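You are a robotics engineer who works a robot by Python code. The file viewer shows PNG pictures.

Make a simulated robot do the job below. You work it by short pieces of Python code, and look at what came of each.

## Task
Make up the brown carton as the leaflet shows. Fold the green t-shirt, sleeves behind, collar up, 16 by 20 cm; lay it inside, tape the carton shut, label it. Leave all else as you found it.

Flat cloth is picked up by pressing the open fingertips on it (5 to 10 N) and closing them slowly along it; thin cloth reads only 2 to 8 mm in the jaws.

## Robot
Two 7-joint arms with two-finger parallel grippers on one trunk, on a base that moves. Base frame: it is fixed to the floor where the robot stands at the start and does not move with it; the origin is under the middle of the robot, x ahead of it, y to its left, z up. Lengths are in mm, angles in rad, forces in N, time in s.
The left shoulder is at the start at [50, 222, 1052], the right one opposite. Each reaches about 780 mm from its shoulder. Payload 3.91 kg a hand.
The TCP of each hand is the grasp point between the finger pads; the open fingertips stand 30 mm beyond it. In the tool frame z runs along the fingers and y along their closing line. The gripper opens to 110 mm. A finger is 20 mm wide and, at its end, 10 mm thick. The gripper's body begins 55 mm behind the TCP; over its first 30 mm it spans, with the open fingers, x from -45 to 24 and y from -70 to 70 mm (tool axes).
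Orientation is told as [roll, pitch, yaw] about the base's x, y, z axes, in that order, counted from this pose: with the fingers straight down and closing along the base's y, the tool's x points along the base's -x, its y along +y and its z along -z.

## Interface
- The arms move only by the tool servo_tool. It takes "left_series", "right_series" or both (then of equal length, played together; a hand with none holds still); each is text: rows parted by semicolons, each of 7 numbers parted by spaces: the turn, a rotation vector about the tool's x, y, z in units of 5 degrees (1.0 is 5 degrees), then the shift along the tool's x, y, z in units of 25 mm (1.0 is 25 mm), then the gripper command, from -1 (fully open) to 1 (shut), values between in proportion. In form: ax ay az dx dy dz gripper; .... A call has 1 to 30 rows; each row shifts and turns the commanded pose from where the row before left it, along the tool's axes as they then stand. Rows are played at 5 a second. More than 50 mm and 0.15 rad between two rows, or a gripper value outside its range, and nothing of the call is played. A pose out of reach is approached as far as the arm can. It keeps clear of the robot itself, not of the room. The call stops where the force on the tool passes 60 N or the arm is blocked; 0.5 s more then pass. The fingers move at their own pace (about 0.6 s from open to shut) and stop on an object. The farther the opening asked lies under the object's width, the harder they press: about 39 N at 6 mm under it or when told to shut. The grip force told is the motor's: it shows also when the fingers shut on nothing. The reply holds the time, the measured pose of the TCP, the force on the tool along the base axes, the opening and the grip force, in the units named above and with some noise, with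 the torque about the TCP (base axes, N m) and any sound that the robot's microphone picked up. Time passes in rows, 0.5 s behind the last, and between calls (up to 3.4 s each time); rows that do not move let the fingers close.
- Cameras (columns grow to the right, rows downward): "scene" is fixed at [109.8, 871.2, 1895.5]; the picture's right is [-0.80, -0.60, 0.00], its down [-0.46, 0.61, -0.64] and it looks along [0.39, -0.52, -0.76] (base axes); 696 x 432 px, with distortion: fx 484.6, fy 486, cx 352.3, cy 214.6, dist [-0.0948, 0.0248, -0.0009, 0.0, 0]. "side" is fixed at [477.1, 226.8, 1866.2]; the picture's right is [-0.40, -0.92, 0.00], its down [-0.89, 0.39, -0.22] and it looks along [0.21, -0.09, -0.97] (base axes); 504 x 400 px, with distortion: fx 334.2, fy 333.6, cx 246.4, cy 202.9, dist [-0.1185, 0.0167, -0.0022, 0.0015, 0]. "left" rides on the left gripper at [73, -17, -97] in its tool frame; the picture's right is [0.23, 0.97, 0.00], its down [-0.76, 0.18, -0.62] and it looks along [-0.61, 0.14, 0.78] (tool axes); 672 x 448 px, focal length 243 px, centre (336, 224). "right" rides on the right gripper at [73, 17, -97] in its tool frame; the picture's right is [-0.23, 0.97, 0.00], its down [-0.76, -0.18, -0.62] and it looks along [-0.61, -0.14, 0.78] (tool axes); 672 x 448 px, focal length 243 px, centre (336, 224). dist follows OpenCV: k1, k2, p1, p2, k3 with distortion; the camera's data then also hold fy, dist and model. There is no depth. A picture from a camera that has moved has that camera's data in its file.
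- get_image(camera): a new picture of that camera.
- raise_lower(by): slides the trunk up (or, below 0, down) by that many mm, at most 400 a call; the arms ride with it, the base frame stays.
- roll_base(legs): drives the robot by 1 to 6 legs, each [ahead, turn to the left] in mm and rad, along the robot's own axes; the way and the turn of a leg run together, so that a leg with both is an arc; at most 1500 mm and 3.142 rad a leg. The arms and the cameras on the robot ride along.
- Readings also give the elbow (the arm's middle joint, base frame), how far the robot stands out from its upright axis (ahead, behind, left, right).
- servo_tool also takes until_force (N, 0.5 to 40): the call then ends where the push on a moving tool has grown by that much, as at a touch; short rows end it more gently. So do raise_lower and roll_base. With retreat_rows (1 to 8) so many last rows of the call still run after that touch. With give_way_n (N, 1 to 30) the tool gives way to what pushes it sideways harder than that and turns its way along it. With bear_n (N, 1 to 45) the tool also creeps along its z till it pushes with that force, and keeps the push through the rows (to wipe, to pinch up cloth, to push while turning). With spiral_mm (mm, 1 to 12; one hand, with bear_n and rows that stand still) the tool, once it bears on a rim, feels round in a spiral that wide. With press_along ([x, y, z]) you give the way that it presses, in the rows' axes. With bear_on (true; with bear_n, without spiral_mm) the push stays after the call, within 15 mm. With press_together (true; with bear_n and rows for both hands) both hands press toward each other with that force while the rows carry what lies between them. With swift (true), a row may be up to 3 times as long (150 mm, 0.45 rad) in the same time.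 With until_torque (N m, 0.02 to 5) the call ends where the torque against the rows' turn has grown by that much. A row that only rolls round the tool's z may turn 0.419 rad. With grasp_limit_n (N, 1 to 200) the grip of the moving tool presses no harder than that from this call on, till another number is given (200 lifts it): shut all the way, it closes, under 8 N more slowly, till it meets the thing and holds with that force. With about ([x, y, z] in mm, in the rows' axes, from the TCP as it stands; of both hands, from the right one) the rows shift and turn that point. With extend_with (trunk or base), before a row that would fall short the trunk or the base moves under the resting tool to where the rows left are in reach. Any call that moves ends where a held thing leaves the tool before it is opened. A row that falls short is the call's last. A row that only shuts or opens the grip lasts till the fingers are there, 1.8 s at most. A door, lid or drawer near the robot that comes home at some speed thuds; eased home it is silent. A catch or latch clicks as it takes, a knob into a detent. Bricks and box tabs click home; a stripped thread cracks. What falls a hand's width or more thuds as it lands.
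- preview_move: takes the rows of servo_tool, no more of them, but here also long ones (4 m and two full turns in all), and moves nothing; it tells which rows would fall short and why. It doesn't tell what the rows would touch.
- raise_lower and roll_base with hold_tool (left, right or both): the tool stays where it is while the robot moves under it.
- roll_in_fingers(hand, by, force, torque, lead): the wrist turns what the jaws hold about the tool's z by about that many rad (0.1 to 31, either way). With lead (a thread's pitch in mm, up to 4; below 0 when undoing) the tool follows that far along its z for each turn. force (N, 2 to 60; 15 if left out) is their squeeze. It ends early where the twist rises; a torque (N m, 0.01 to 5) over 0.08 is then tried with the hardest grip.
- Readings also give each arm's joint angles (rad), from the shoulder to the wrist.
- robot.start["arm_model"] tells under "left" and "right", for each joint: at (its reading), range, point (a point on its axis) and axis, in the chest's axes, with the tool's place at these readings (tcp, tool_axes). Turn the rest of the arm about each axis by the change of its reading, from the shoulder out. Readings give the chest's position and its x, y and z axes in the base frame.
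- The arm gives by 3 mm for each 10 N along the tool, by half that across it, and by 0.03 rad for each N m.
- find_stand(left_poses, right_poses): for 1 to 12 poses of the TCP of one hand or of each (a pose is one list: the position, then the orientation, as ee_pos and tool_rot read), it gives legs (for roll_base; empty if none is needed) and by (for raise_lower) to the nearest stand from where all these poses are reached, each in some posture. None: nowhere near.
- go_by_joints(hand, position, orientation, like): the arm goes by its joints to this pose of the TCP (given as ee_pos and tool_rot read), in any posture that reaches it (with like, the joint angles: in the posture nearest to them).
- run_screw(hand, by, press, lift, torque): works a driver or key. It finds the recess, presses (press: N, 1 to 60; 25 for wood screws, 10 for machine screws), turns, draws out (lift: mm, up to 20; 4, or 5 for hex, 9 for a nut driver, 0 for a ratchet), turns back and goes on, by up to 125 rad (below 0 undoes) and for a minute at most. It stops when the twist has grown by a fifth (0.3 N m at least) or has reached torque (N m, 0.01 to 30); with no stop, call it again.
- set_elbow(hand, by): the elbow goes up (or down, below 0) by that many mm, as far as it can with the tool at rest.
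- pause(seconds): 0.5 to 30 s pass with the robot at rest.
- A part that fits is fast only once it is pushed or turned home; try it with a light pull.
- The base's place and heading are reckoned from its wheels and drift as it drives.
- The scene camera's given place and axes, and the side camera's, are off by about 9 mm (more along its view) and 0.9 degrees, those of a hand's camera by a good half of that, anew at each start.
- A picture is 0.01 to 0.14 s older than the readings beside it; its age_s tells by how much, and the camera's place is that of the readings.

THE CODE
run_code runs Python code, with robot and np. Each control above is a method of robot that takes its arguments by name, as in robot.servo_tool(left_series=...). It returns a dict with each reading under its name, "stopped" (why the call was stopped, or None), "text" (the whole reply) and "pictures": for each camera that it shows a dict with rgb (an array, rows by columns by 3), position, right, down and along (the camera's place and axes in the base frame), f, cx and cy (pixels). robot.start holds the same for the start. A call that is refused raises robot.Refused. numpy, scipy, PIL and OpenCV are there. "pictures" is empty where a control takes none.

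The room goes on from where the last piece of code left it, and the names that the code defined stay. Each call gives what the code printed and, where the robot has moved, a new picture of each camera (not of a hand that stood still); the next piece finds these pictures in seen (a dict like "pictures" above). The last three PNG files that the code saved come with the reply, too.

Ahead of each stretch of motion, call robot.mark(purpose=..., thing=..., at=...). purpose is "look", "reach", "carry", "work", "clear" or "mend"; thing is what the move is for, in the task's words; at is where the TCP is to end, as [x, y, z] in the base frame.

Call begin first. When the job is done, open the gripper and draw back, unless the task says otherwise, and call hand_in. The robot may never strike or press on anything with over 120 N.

Request:
begin()

```text
The code runs in /workdir/runs/start0.
time: 0.0
left_ee_pos: [378.3, 271.5, 1018.9]
left_tool_rot: [0.0, 0.0, 0.0]
left_force: [0.0, 0.0, 0.0]
left_moment: [0.0, 0.0, 0.0]
left_finger_gap: 109.8
left_finger_force: 0.1
left_joint angles: [2.342, 1.044, -1.974, 1.927, -1.129, 1.705, -2.306]
left_elbow: [174.0, 470.0, 1162.0]
right_ee_pos: [401.7, -39.1, 981.8]
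right_tool_rot: [0.0, 0.0, 0.0]
right_force: [0.0, 0.0, 0.0]
right_moment: [0.0, 0.0, 0.0]
right_finger_gap: 109.8
right_finger_force: 0.1
right_joint angles: [1.852, 0.38, -1.515, 1.712, -1.288, 1.689, -1.785]
right_elbow: [322.0, -314.0, 1132.0]
trunk travel left (down, up): [-294.0, 188.0]
robot x, y, heading: [2.9, -2.3, 0.002]
stands out: [450.0, 290.0, 540.0, 370.0]
chest position: [-0.0, -0.0, 1052.3]
chest axes: [[1.0, 0.0, 0.0], [0.0, 1.0, 0.0], [0.0, 0.0, 1.0]]
at 0 s; pictures: scene, right, left, side
```

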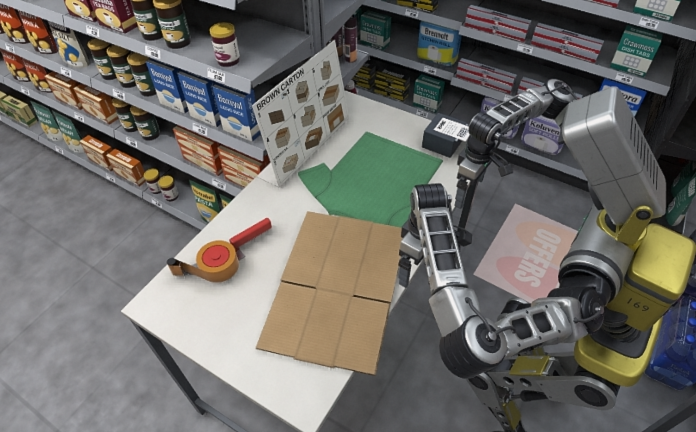

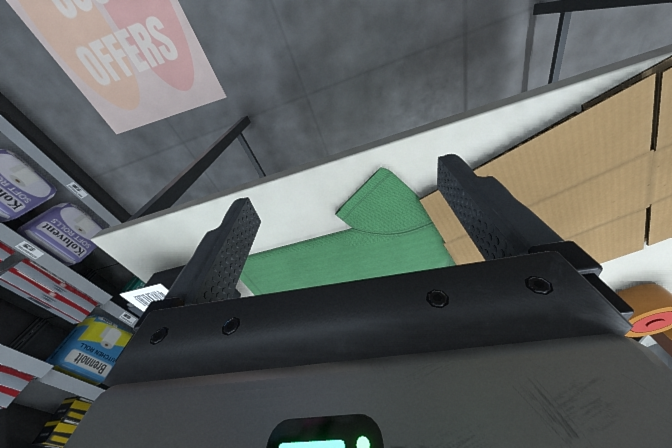

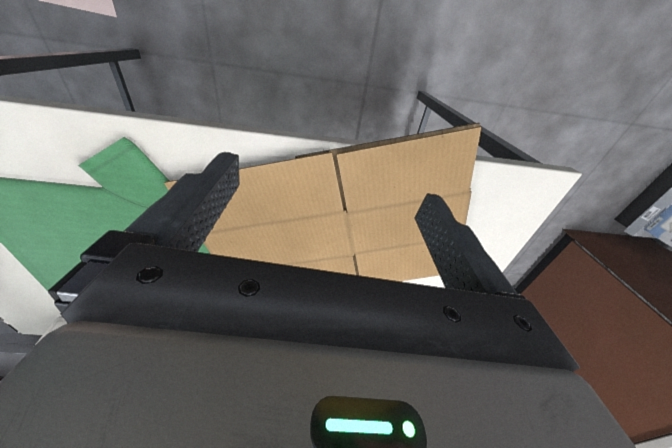

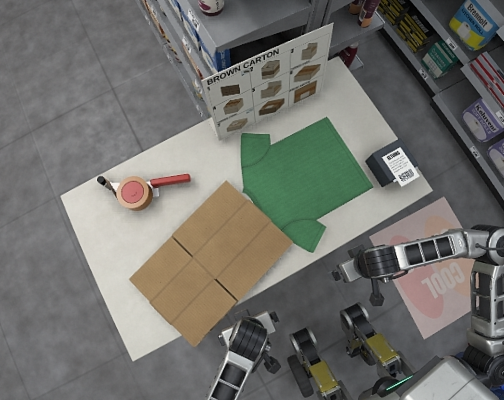

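```python
from PIL import Image
import cv2, json
print(robot.start.keys())
for k,v in robot.start['pictures'].items():
    print(k, {a:(b if a!='rgb' else b.shape) for a,b in v.items()})
print(robot.start['arm_model'])
def crop(p,box,s,name):
    im=Image.fromarray(p['rgb'] if isinstance(p,dict) else p).crop(box)
    im=im.resize((int(im.width*s),int(im.height*s)),Image.BICUBIC); im.save(name)
P=robot.start['pictures']
crop(P['scene'],(240,30,360,200),6,'a.png')
crop(P['side'],(190,15,345,150),6,'b.png')
crop(P['side'],(50,90,440,370),3,'c.png')
```

```text
dict_keys(['stopped', 'text', 'time', 'left_ee_pos', 'left_tool_rot', 'left_force', 'left_moment', 'left_finger_gap', 'left_finger_force', 'left_joint angles', 'left_elbow', 'right_ee_pos', 'right_tool_rot', 'right_force', 'right_moment', 'right_finger_gap', 'right_finger_force', 'right_joint angles', 'right_elbow', 'trunk travel left (down, up)', 'robot x, y, heading', 'stands out', 'chest position', 'chest axes', 'pictures', 'arm_model'])
scene {'position': array([ 109.8,  871.2, 1895.5]), 'right': array([-0.8004, -0.5995,  0.    ]), 'down': array([-0.4583,  0.6118, -0.6447]), 'along': array([ 0.3865, -0.516 , -0.7644]), 'f': 484.6, 'cx': 352.3, 'cy': 214.6, 'fy': 486.0, 'dist': array([-0.0948,  0.0248, -0.0009,  0.    ,  0.    ]), 'model': 'radial', 'age_s': 0.084, 'rgb': (432, 696, 3)}
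right {'position': array([ 327.8,  -22.9, 1079.4]), 'right': array([0.2275, 0.9738, 0.    ]), 'down': array([ 0.7622, -0.178 ,  0.6225]), 'along': array([ 0.6062, -0.1416, -0.7826]), 'f': 243.0, 'cx': 336.0, 'cy': 224.0, 'age_s': 0.106, 'rgb': (448, 672, 3)}
left {'position': array([ 306.3,  254.5, 1115.7]), 'right': array([-2.258e-01,  9.742e-01, -8.000e-04]), 'down': array([0.7625, 0.1773, 0.6223]), 'along': array([ 0.6063,  0.1399, -0.7829]), 'f': 243.0, 'cx': 336.0, 'cy': 224.0, 'age_s': 0.104, 'rgb': (448, 672, 3)}
side {'position': array([ 477.1,  226.8, 1866.2]), 'right': array([-0.399 , -0.9169,  0.    ]), 'down': array([-0.8935,  0.3888, -0.2249]), 'along': array([ 0.2062, -0.0897, -0.9744]), 'f': 334.2, 'cx': 246.4, 'cy': 202.9, 'fy': 333.6, 'dist': array([-0.1185,  0.0167, -0.0022,  0.0015,  0.    ]), 'model': 'radial', 'age_s': 0.087, 'rgb': (400, 504, 3)}
{'left': {'at': [2.34136, 1.04423, -1.97327, 1.92702, -1.12905, 1.70484, -2.30628], 'range': [[-1.15192, 2.96706], [-0.40143, 2.56563], [-2.56563, 2.56563], [0.03491, 2.51327], [-2.86234, 2.86234], [-2.00713, 2.00713], [-3.00197, 3.00197]], 'point': [[50.0, 157.8, 0.0], [50.0, 222.2, 0.0], [82.2, 299.4, 31.3], [174.2, 470.3, 109.6], [248.1, 415.5, 130.4], [378.3, 271.6, 156.6], [378.3, 271.6, 101.6]], 'axis': [[0.0, -1.0, 0.0], [-0.6966, 0.0, 0.7175], [-0.3605, -0.8646, -0.35], [0.3979, 0.1969, -0.8961], [-0.6649, 0.7349, -0.1338], [0.7416, 0.6708, -0.0005], [0.0002, 0.0005, 1.0]], 'slides': [False, False, False, False, False, False, False], 'tcp': [378.3, 271.5, -33.4], 'tool_axes': [[-1.0, 0.0001, 0.0002], [0.0001, 1.0, -0.0005], [-0.0002, -0.0005, -1.0]]}, 'right': {'at': [1.85179, 0.37978, -1.51425, 1.71234, -1.28788, 1.6893, -1.7853], 'range': [[-1.15192, 2.96706], [-0.40143, 2.56563], [-2.56563, 2.56563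], [0.03491, 2.51327], [-2.86234, 2.86234], [-2.00713, 2.00713], [-3.00197, 3.00197]], 'point': [[50.0, -157.8, 0.0], [50.0, -222.2, 0.0], [129.7, -255.3, 23.0], [322.4, -314.0, 79.8], [360.4, -229.3, 96.3], [401.6, -39.3, 119.6], [401.7, -39.3, 64.6]], 'axis': [[0.0, -1.0, 0.0], [0.2773, 0.0, -0.9608], [0.8923, -0.3707, 0.2575], [-0.297, -0.0525, 0.9534], [0.2106, 0.9703, 0.1191], [-0.9772, 0.2121, 0.0001], [0.0001, 0.0008, -1.0]], 'slides': [False, False, False, False, False, False, False], 'tcp': [401.7, -39.1, -70.4], 'tool_axes': [[-1.0, -0.0007, -0.0001], [-0.0007, 1.0, 0.0008], [0.0001, 0.0008, -1.0]]}}
at 0 s; pictures: a.png, b.png, c.png
```

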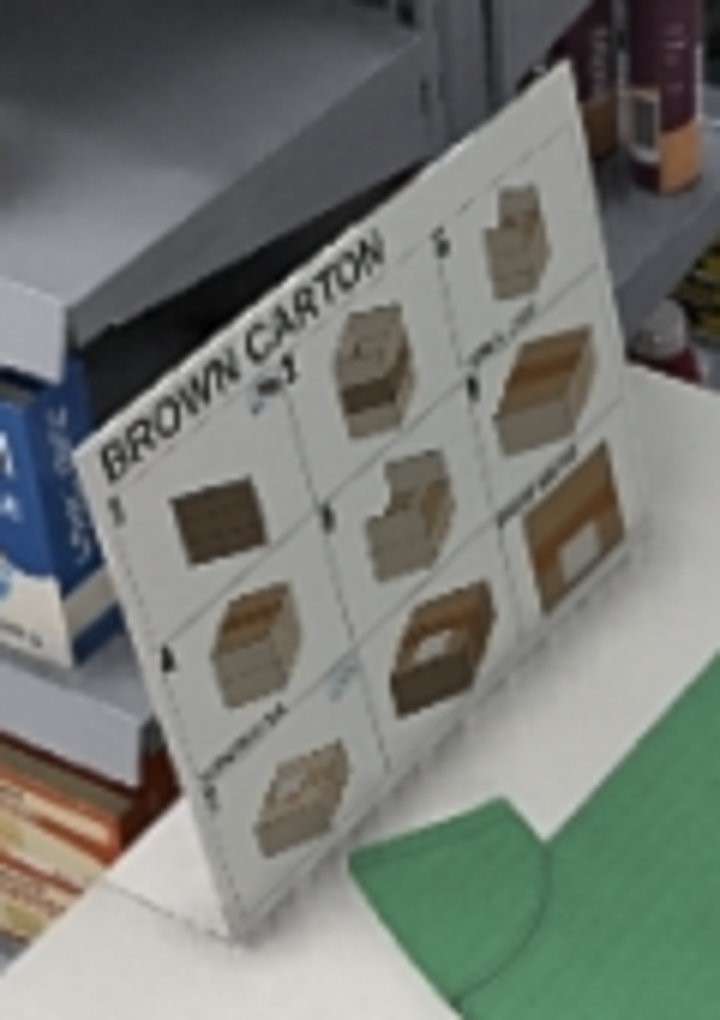

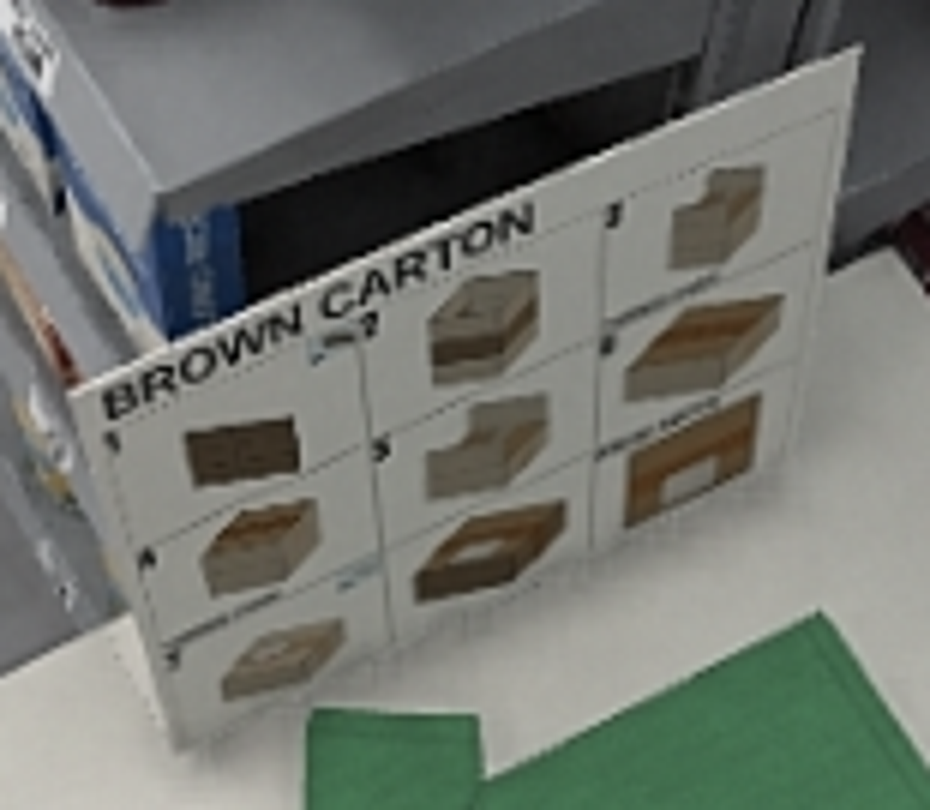

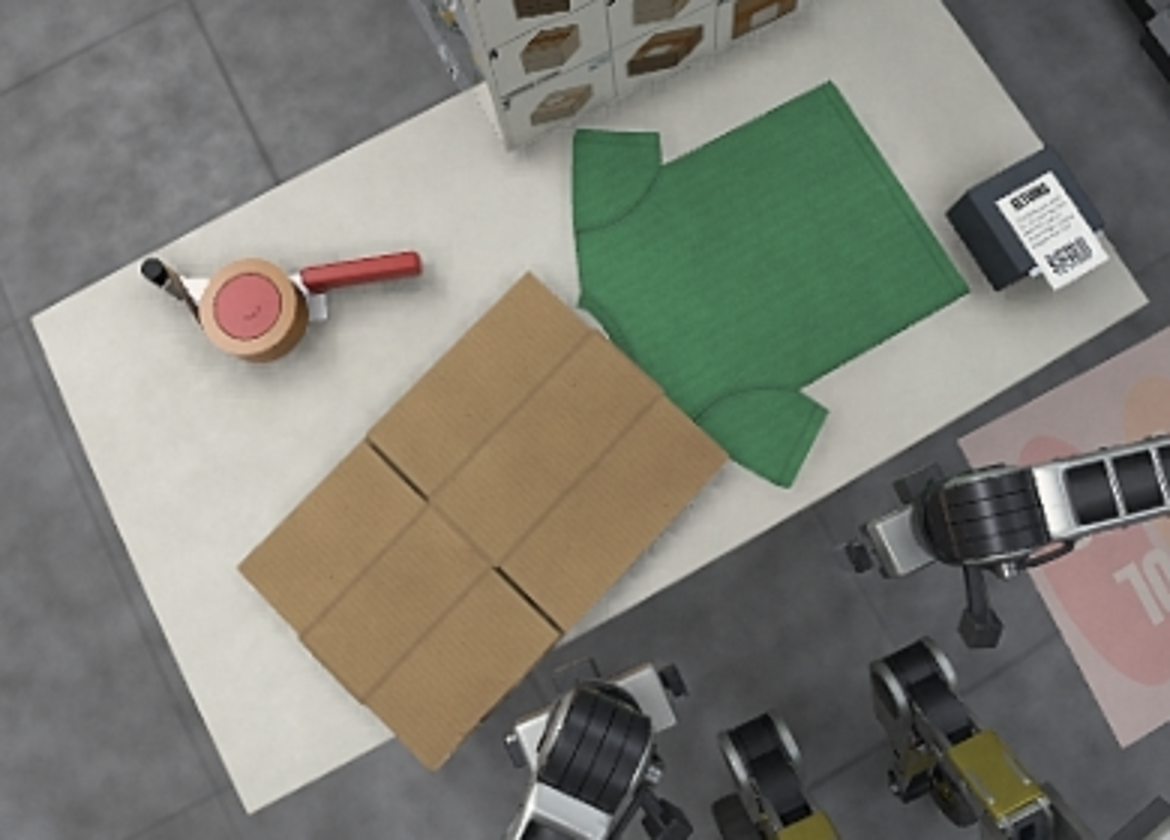

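```python
import numpy as np
from scipy.spatial.transform import Rotation as Rot
np.set_printoptions(precision=1,suppress=True,linewidth=160)
def camK(p):
    return np.array([[p['f'],0,p['cx']],[0,p.get('fy',p['f']),p['cy']],[0,0,1.]]), np.array(p.get('dist',np.zeros(5)),float)
def camR(p): return np.array([p['right'],p['down'],p['along']],float)
def ray(p,uv):
    K,d=camK(p)
    n=cv2.undistortPointsIter(np.array([[uv]],float),K,d,None,None,(cv2.TERM_CRITERIA_COUNT|cv2.TERM_CRITERIA_EPS,50,1e-9))[0,0]
    v=camR(p).T@np.array([n[0],n[1],1.]); return np.array(p['position'],float), v/np.linalg.norm(v)
def onz(p,uv,z):
    o,v=ray(p,uv); return o+v*(z-o[2])/v[2]
def proj(p,X):
    X=np.atleast_2d(np.array(X,float)); K,d=camK(p)
    Y=(X-np.array(p['position']))@camR(p).T
    return cv2.projectPoints(Y,np.zeros(3),np.zeros(3),K,d)[0][:,0]
def tri(*a):
    A=np.zeros((3,3));b=np.zeros(3);rs=[]
    for p,uv in a:
        o,v=ray(p,uv);M=np.eye(3)-np.outer(v,v);A+=M;b+=M@o;rs.append((o,M))
    X=np.linalg.solve(A,b); return X,[round(float(np.linalg.norm(M@(X-o))),1) for o,M in rs]
r=robot.get_image(camera='side'); print(r.keys(), r['pictures'].keys())
def avg(cam,n=8):
    ims=[]
    for i in range(n):
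        p=robot.get_image(camera=cam)['pictures'][cam]; ims.append(p['rgb'].astype(float))
    q=dict(p); q['rgb']=np.clip(np.mean(ims,0),0,255).astype(np.uint8); return q
S0=avg('scene');D0=avg('side');L0=avg('left',4);R0=avg('right',4)
def gcrop(p,box,s,name,step=20):
    im=Image.fromarray(p['rgb']).crop(box)
    im=np.array(im.resize((int(im.width*s),int(im.height*s)),Image.BICUBIC))
    for u in range((box[0]//step+1)*step,box[2],step):
        x=int((u-box[0]+.5)*s); cv2.line(im,(x,0),(x,8),(255,255,0),1); cv2.putText(im,str(u),(x-12,20),0,.4,(255,255,0),1)
        for v in range((box[1]//step+1)*step,box[3],step):
            y=int((v-box[1]+.5)*s); cv2.circle(im,(x,y),1,(0,255,255),-1)
    for v in range((box[1]//step+1)*step,box[3],step):
        y=int((v-box[1]+.5)*s); cv2.line(im,(0,y),(8,y),(255,255,0),1); cv2.putText(im,str(v),(10,y+4),0,.4,(255,255,0),1)
    Image.fromarray(im).save(name)
gcrop(S0,(110,90,490,432),3,'a.png')
gcrop(D0,(50,40,450,370),3,'b.png')
gcrop(S0,(155,205,285,295),8,'c.png',10)
```

```text
dict_keys(['stopped', 'text', 'taken', 'pictures']) dict_keys(['side'])
at 0 s; pictures: a.png, b.png, c.png
```

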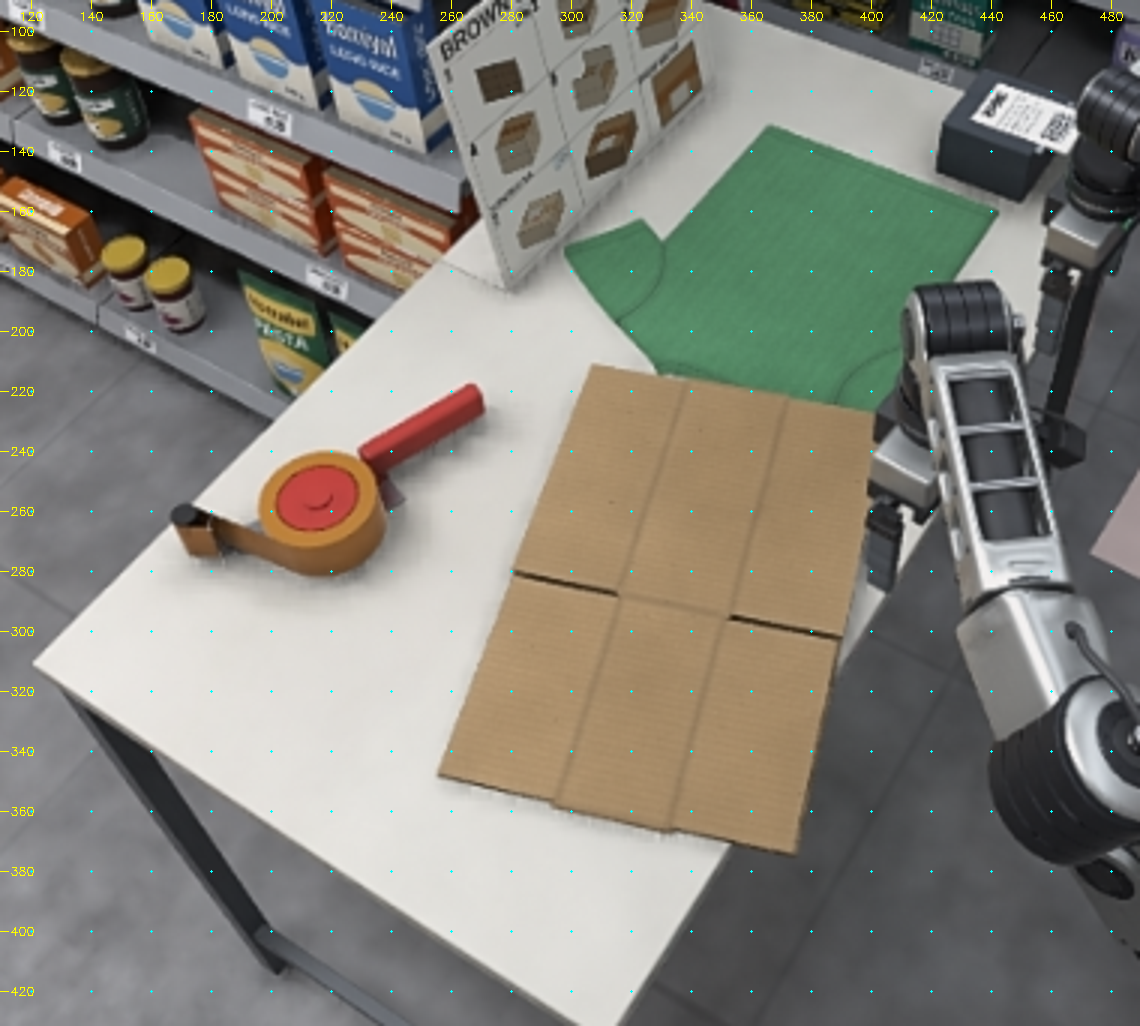

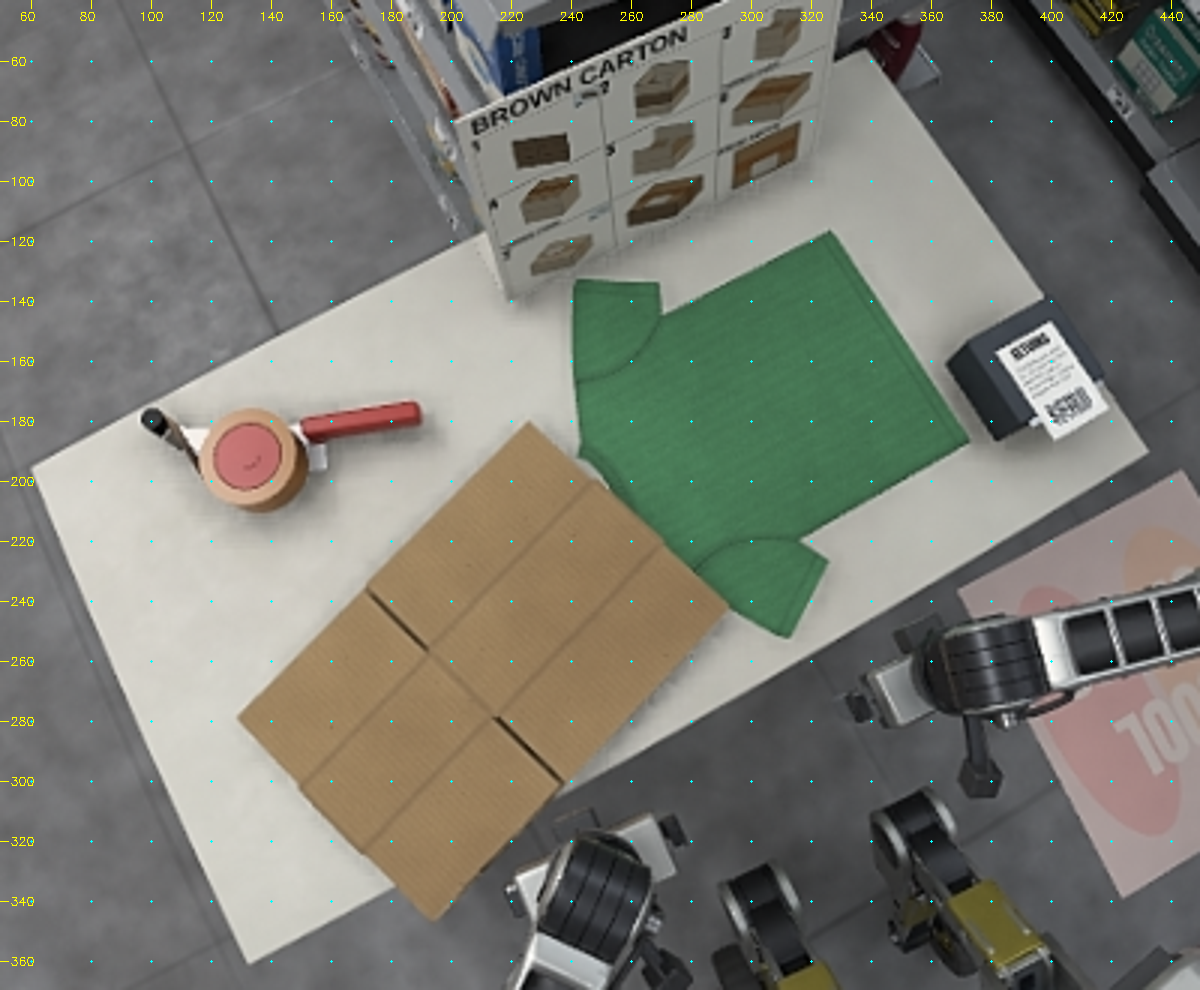

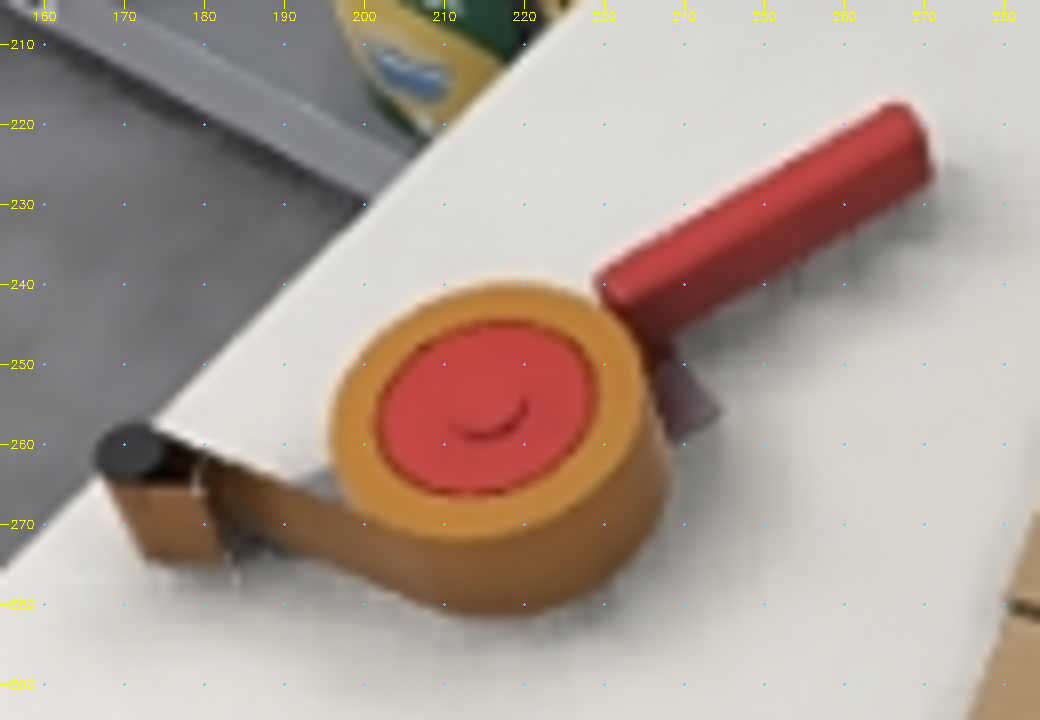

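```python
def sc(x,y): return (110+x/3-.5,90+y/3-.5)
def sd(x,y): return (50+x/3-.5,40+y/3-.5)
pts={'tableFL':(sc(33,663),sd(31,468)),
'cFR':(sc(592,364),sd(528,421)),'cFL':(sc(438,774),sd(237,718)),'cNL':(sc(797,853),sd(436,920)),
'slotFout':(sc(514,572),sd(368,590)),'slotFin':(sc(618,595),sd(428,651)),'slotNin':(sc(730,617),sd(496,717)),'slotNout':(sc(841,637),sd(562,783)),
'hemF':(sc(769,125),sd(830,230)),'hemN':(sc(999,211),sd(970,440)),'slvF1':(sc(565,249),sd(575,279)),'slvF2':(sc(643,219),sd(659,282)),'pitF':(sc(665,243),sd(662,316)),
'leafBL':(sc(506,290),sd(509,301)),'leafTL':(sc(428,42),sd(455,122)),
'roll':(sc(317,497),sd(247,456)),'roller':(sc(185,513),sd(151,419)),'hEnd':(sc(476,388),sd(417,411)),'hSt':(sc(365,452),sd(304,428)),
'labFL':(sc(972,124),sd(995,348)),'labFR':(sc(1001,83),sd(1050,320)),'labNL':(sc(1060,153),sd(1057,439)),
}
G={}
for k,(a,b) in pts.items():
    X,e=tri((S0,a),(D0,b));G[k]=X;print(k,X,e)
gcrop(L0,(60,90,600,320),2,'a.png')
gcrop(R0,(80,40,672,340),2,'b.png')
gcrop(D0,(85,160,205,225),9,'c.png',10)
```

```text
tableFL [1019.6  742.8  713.1] [2.7, 2.7]
cFR [825.4 156.6 727.1] [0.2, 0.2]
cFL [632.1 593.3 731.1] [2.0, 2.0]
cNL [343.9 466.3 735.5] [1.3, 1.3]
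slotFout [710.9 402.7 737.6] [1.1, 1.1]
slotFin [618.  364.1 738.3] [0.5, 0.5]
slotNin [520.4 321.6 740.4] [0.6, 0.6]
slotNout [425.7 282.3 747.9] [1.2, 1.2]
hemF [ 920.2 -300.6  696.5] [2.6, 2.6]
hemN [ 598.5 -321.9  715.6] [5.0, 5.0]
slvF1 [979.1  28.7 705. ] [1.5, 1.5]
slvF2 [936.1 -65.5 704.1] [1.0, 1.0]
pitF [892.4 -50.6 702.5] [0.0, 0.0]
leafBL [987.4 117.1 704.5] [1.1, 1.1]
leafTL [1034.7  124.8 1031.6] [0.5, 0.5]
roll [900.  470.1 775.1] [1.4, 1.4]
roller [986.8 560.5 777.3] [2.4, 2.4]
hEnd [878.3 272.2 760.5] [0.6, 0.6]
hSt [909.6 399.8 763.7] [1.0, 1.0]
labFL [ 680.1 -382.2  765.8] [3.4, 3.4]
labFR [ 682.4 -453.3  781.6] [4.1, 4.1]
labNL [ 555.2 -376.9  791.6] [10.3, 10.3]
at 0 s; pictures: a.png, b.png, c.png
```

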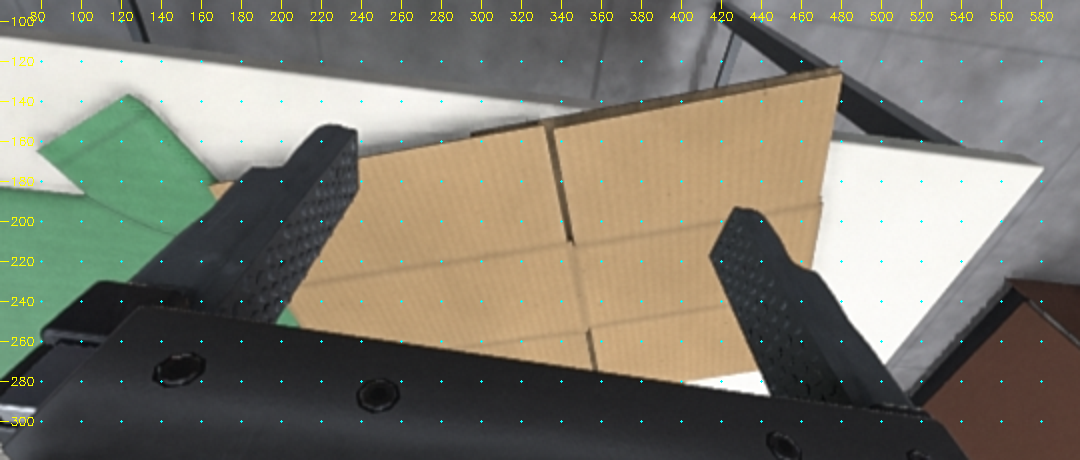

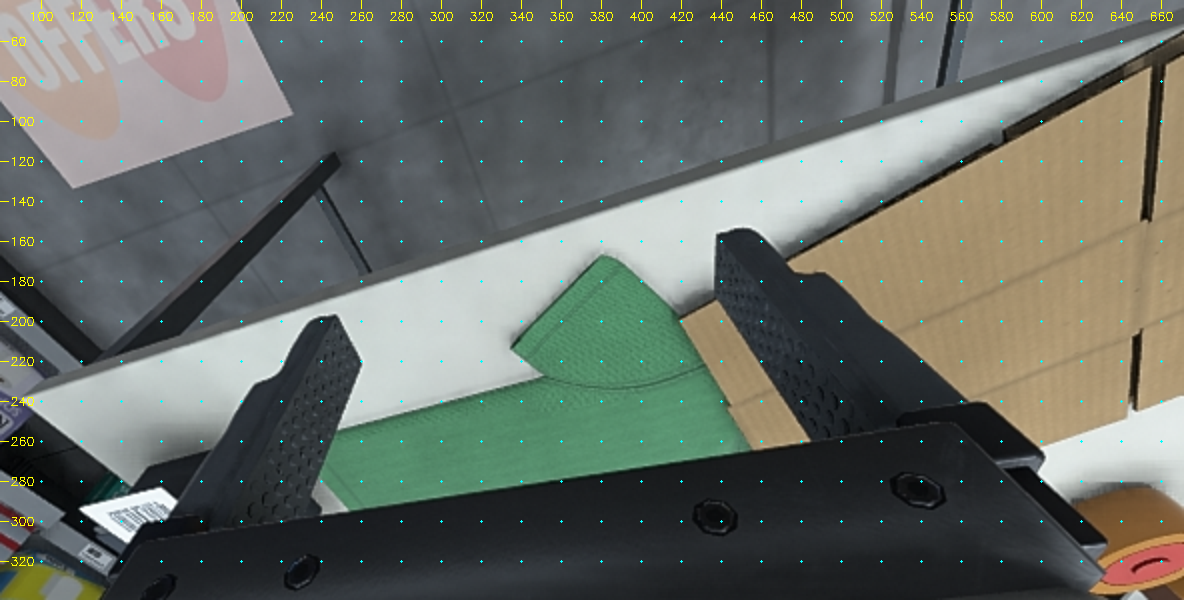

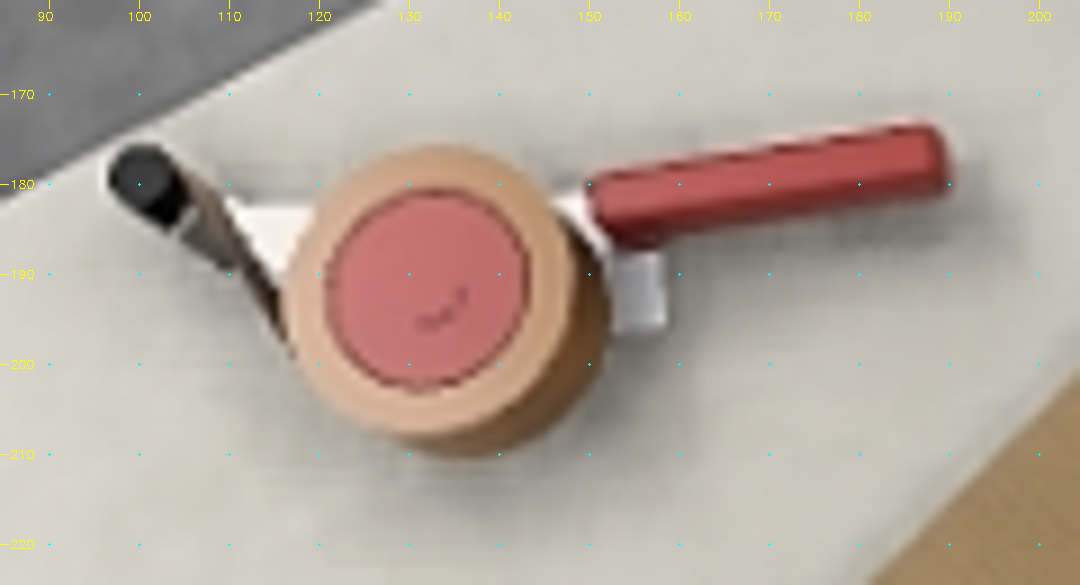

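```python
from scipy.optimize import least_squares
def lc(x,y): return (60+x/2-.5,90+y/2-.5)
def rc(x,y): return (80+x/2-.5,40+y/2-.5)
obs={k:{'S':a,'D':b} for k,(a,b) in pts.items()}
obs['cNL']['L']=lc(841,72); obs['slotNout']['L']=lc(549,127); obs['slotNin']['L']=lc(571,243); obs['slotFin']['L']=lc(589,329)
obs['slotNin']['R']=rc(1146,220);obs['slotFin']['R']=rc(1137,331);obs['slotFout']['R']=rc(1135,410);obs['slotNout']['R']=rc(1157,66)
obs['labNL']={'D':sd(1057,439),'R':rc(162,487)}
obs['labNR']={'D':sd(1108,409),'R':rc(79,510)}
obs['slvN1']={'D':sd(789,638),'L':lc(128,94),'R':rc(604,254)}
obs['slvN2']={'D':sd(829,562),'L':lc(38,151),'R':rc(511,347)}
obs['pitN']={'D':sd(803,538),'L':lc(84,194),'R':rc(545,377)}
obs['cNR']={'D':sd(729,605),'L':lc(209,184),'R':rc(678,317)}
obs['tableNL']={'D':sd(249,965),'L':lc(1044,167)}
obs['tableNR']={'D':sd(1149,452),'R':(92,238)}
obs['floorA']={'D':sd(958,591),'R':(226,97)}
obs['floorB']={'D':sd(1184,470),'R':(115.5,133)}
obs['floorA']['S']=(473,274);obs['floorB']['S']=(515,204)
cams={'S':S0,'D':D0,'L':L0,'R':R0}
def adj(p,d):
    q=dict(p);Rm=Rot.from_rotvec(d[3:]).as_matrix()
    q['position']=np.array(p['position'])+d[:3]
    for a in('right','down','along'): q[a]=Rm@np.array(p[a])
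    return q
names=list(obs)
X0=np.array([tri(*[(cams[c],uv) for c,uv in obs[k].items()])[0] for k in names])
ontab=['tableFL','tableNL','tableNR','hemF','hemN','slvF1','slvF2','pitF','slvN1','slvN2','pitN']
def res(x):
    cs={c:adj(cams[c],x[6*i:6*i+6]) for i,c in enumerate('SDLR')}
    zt=x[24];X=x[25:].reshape(-1,3);r=[]
    for i,c in enumerate('SDLR'):
        s=(6,.009) if c in 'SD' else (3,.005)
        r+=list(x[6*i:6*i+3]/s[0])+list(x[6*i+3:6*i+6]/s[1])
    for k,Xk in zip(names,X):
        for c,uv in obs[k].items(): r+=list((proj(cs[c],Xk)[0]-uv)/.6)
        if k in ontab: r.append((Xk[2]-zt-(0 if k.startswith('table') else 2))/1.)
        if k.startswith('floor'): r.append(Xk[2]/2)
    return np.array(r)
sol=least_squares(res,np.r_[np.zeros(24),715,X0.ravel()],loss='soft_l1',x_scale='jac')
x=sol.x;print(sol.cost,x[24]); CA={c:x[6*i:6*i+6].copy() for i,c in enumerate('SDLR')}
for c in CA: print(c,CA[c][:3],np.degrees(CA[c][3:]))
G=dict(zip(names,x[25:].reshape(-1,3)))
for k in G: print(k,G[k],[ (c,np.round(proj(adj(cams[c],CA[c]),G[k])[0]-uv,1).tolist()) for c,uv in obs[k].items()])
```

```text
19.751865042397547 778.5423885992346
S [ 9.6 -0.7 -5.9] [-0.8 -0.8 -0.3]
D [0.  4.3 1.3] [ 0.1 -0.3  0.3]
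L [-2.1  1.5  0.7] [ 0.5  0.1 -0. ]
R [ 0.4 -2.7  0.4] [0.2 0.  0.1]
tableFL [996.5 727.2 778.5] [('S', [-0.2, -0.2]), ('D', [0.2, 0.4])]
cFR [813.  169.1 792.4] [('S', [0.1, 0.0]), ('D', [-0.0, -0.0])]
cFL [631.1 585.7 784.6] [('S', [-0.1, -0.0]), ('D', [0.1, 0.1])]
cNL [356.  465.2 786.4] [('S', [-0.3, -0.4]), ('D', [-0.7, 0.3]), ('L', [-0.1, -0.3])]
slotFout [705.  403.7 794.8] [('S', [0.8, 0.4]), ('D', [-0.6, 0.0]), ('R', [-0.1, 0.3])]
slotFin [618.3 365.9 792.3] [('S', [-0.0, 0.0]), ('D', [-0.1, -0.2]), ('L', [-0.2, -0.0]), ('R', [0.1, -0.1])]
slotNin [524.8 324.9 793.2] [('S', [-0.0, -0.2]), ('D', [-0.0, -0.0]), ('L', [0.1, 0.0]), ('R', [-0.0, -0.1])]
slotNout [433.8 285.6 792.7] [('S', [0.0, 0.6]), ('D', [0.7, 0.1]), ('L', [-0.1, 0.4]), ('R', [0.0, -0.1])]
hemF [ 896.  -256.1  780.6] [('S', [-0.0, 0.1]), ('D', [0.1, -0.1])]
hemN [ 597.9 -286.7  780.6] [('S', [0.2, 0.3]), ('D', [-0.1, -0.4])]
slvF1 [955.1  50.3 780.5] [('S', [-0.5, -0.1]), ('D', [0.4, 0.3])]
slvF2 [914.2 -38.4 780.6] [('S', [0.0, 0.1]), ('D', [0.0, -0.1])]
pitF [872.  -23.5 780.5] [('S', [-0.2, -0.3]), ('D', [0.1, 0.3])]
leafBL [963.9 133.3 778.2] [('S', [0.3, 0.1]), ('D', [-0.3, -0.2])]
leafTL [1008.5  140.2 1084.8] [('S', [0.4, 0.1]), ('D', [-0.3, -0.2])]
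roll [885.2 467.7 833.5] [('S', [-0.0, -0.0]), ('D', [0.0, 0.0])]
roller [967.1 554.  836.9] [('S', [-0.2, -0.1]), ('D', [0.2, 0.2])]
hEnd [863.8 279.1 822.7] [('S', [0.4, 0.1]), ('D', [-0.3, -0.3])]
hSt [893.9 400.6 824.2] [('S', [0.0, 0.0]), ('D', [-0.0, -0.0])]
labFL [ 672.3 -337.3  837.8] [('S', [-0.3, -0.0]), ('D', [0.2, 0.2])]
labFR [ 673.9 -402.9  854.8] [('S', [-0.3, 0.0]), ('D', [0.2, 0.2])]
labNL [ 552.  -340.7  853.7] [('D', [-0.2, -0.0]), ('R', [-0.1, -0.0])]
labNR [ 556.3 -411.   859.2] [('D', [0.9, 0.2]), ('R', [0.2, 0.1])]
slvN1 [478.6   2.3 780.9] [('D', [0.0, -0.3]), ('L', [0.2, -0.2]), ('R', [-0.1, 0.0])]
slvN2 [538.6 -74.6 780.6] [('D', [-0.2, -0.9]), ('L', [-0.1, -0.3]), ('R', [0.2, 0.0])]
pitN [572.5 -55.4 780.6] [('D', [-1.2, 0.1]), ('L', [-0.1, 0.4]), ('R', [-0.3, -0.4])]
cNR [534.5  47.1 789. ] [('D', [0.7, 0.2]), ('L', [0.2, -0.1]), ('R', [-0.0, 0.3])]
tableNL [385.5 665.3 778.3] [('D', [0.3, -0.3]), ('L', [0.2, 0.1])]
tableNR [ 498.7 -478.3  778.3] [('D', [-0.3, 0.2]), ('R', [-0.1, 0.2])]
floorA [ 429.6 -496.8   -0. ] [('D', [-0.0, -0.4]), ('R', [0.1, -0.4]), ('S', [-0.1, -0.2])]
floorB [  451.8 -1036.5    -0.1] [('D', [-0.1, 0.2]), ('R', [0.2, 0.1]), ('S', [0.5, -0.4])]
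at 0 s; pictures: none, as the robot has not moved
```

```python
ZT=778.5
def fix(p,c): return adj(p,CA[c])
def rectify(p,O,ex,ey,w,h,s=1.0):
    xs,ys=np.meshgrid(np.arange(int(w*s))/s,np.arange(int(h*s))/s)
    X=np.array(O)+xs[...,None]*np.array(ex)+ys[...,None]*np.array(ey)
    uv=proj(p,X.reshape(-1,3)).reshape(xs.shape+(2,)).astype(np.float32)
    return cv2.remap(p['rgb'],uv[...,0],uv[...,1],cv2.INTER_CUBIC)
S1=fix(avg('scene',20),'S');D1=fix(avg('side',20),'D')
TR,e=tri((S1,(240+568/6-.5,30+62/6-.5)),(D1,(190+860/6-.5,15+46/6-.5)));print(TR,e)
TL=G['leafTL'];BL=G['leafBL']
ex=(TR-TL);w=np.linalg.norm(ex);ex/=w;ey=BL-TL;h=np.linalg.norm(ey);ey/=h;print(w,h,ex@ey)
a=rectify(S1,TL,ex,ey,w,h,2.5);b=rectify(D1,TL,ex,ey,w,h,2.5)
Image.fromarray(a).save('a.png');Image.fromarray(b).save('b.png')
def plan(p,z,name,x0=300,x1=1050,y0=-520,y1=760,s=1.0,step=100):
    im=rectify(p,(x1,y1,z),(0,-1,0),(-1,0,0),y1-y0,x1-x0,s).copy()
    for X in range(int(np.ceil(x0/step)*step),int(x1)+1,step):
        cv2.putText(im,str(X),(2,int((x1-X)*s)+4),0,.4,(255,255,0),1)
        for Y in range(int(np.ceil(y0/step)*step),int(y1)+1,step):
            cv2.drawMarker(im,(int((y1-Y)*s),int((x1-X)*s)),(0,0,255),0,5)
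    for Y in range(int(np.ceil(y0/step)*step),int(y1)+1,step): cv2.putText(im,str(Y),(int((y1-Y)*s)-12,12),0,.4,(255,255,0),1)
    if name: Image.fromarray(im).save(name)
    return im
plan(D1,781,'c.png')
```

```text
[1050.3 -284.7 1074.6] [0.9, 0.9]
427.0787954579365 309.91316356038385 0.03198299038076587
at 0 s; pictures: a.png, b.png, c.png
```

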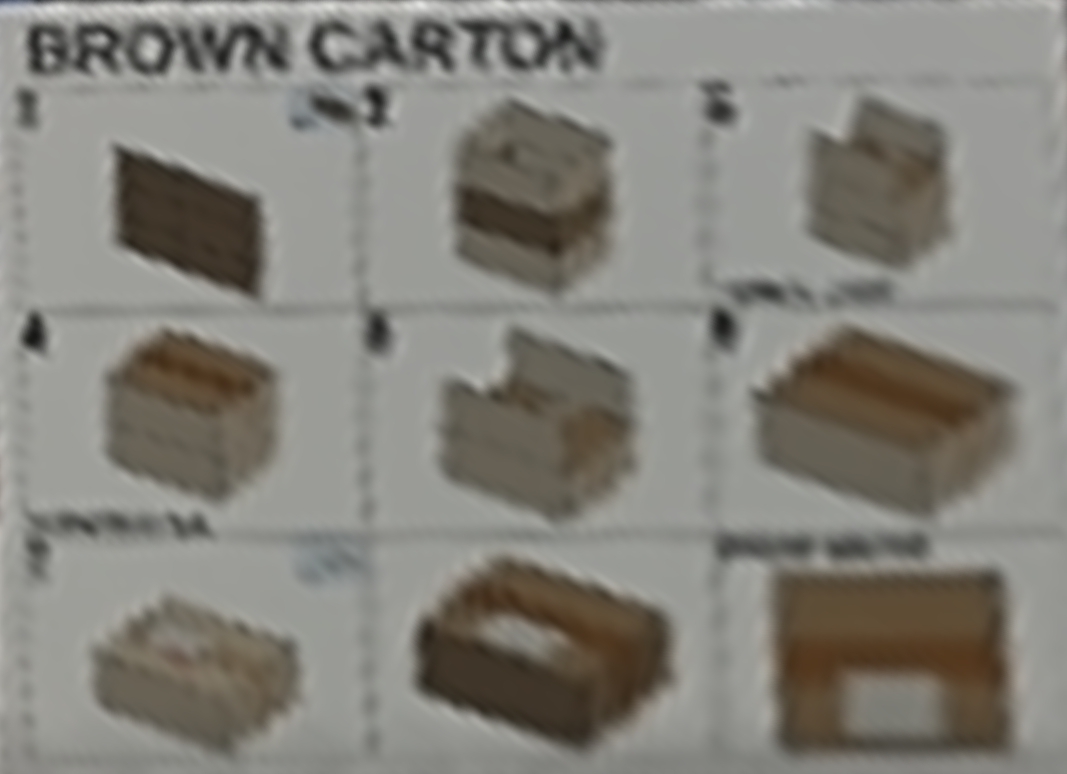

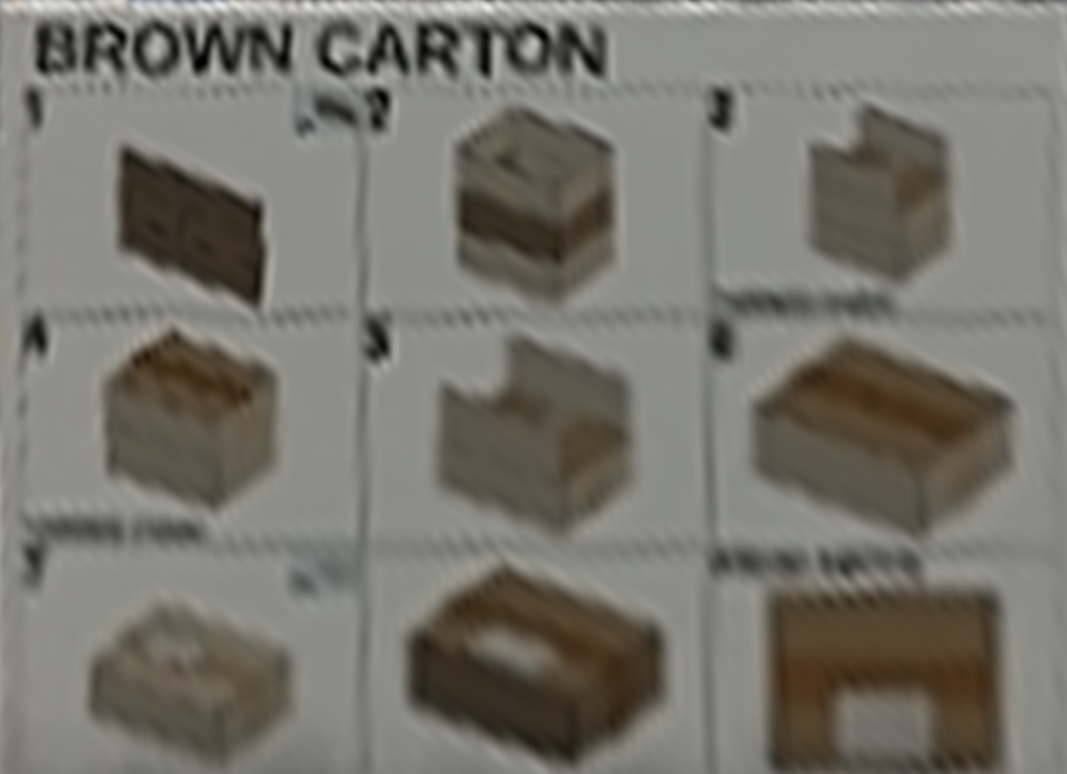

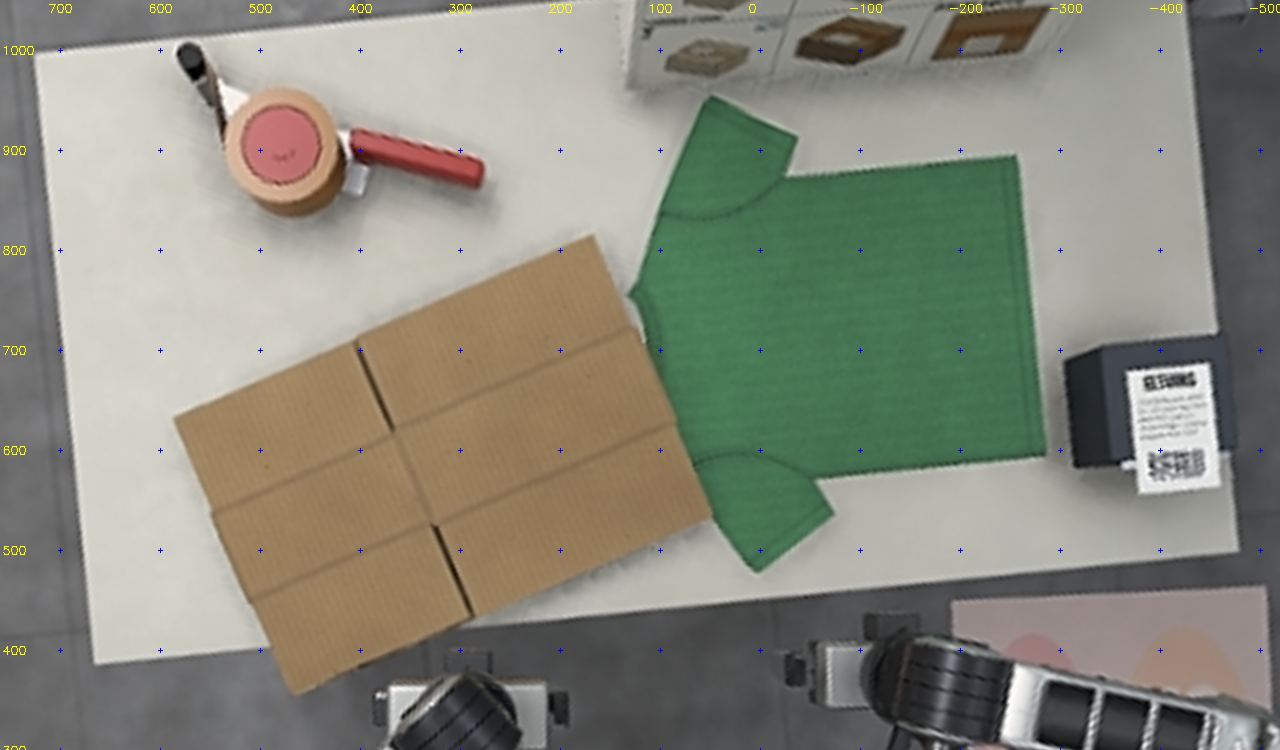

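```python
gcrop(S1,(420,150,696,432),4,'a.png')
gcrop(D1,(190,210,504,400),4,'b.png')
gcrop(L0,(270,110,490,180),6,'c.png',10)
print([m for m in dir(robot) if not m.startswith('_')])
```

```text
['Refused', 'start']
at 0 s; pictures: a.png, b.png, c.png
```

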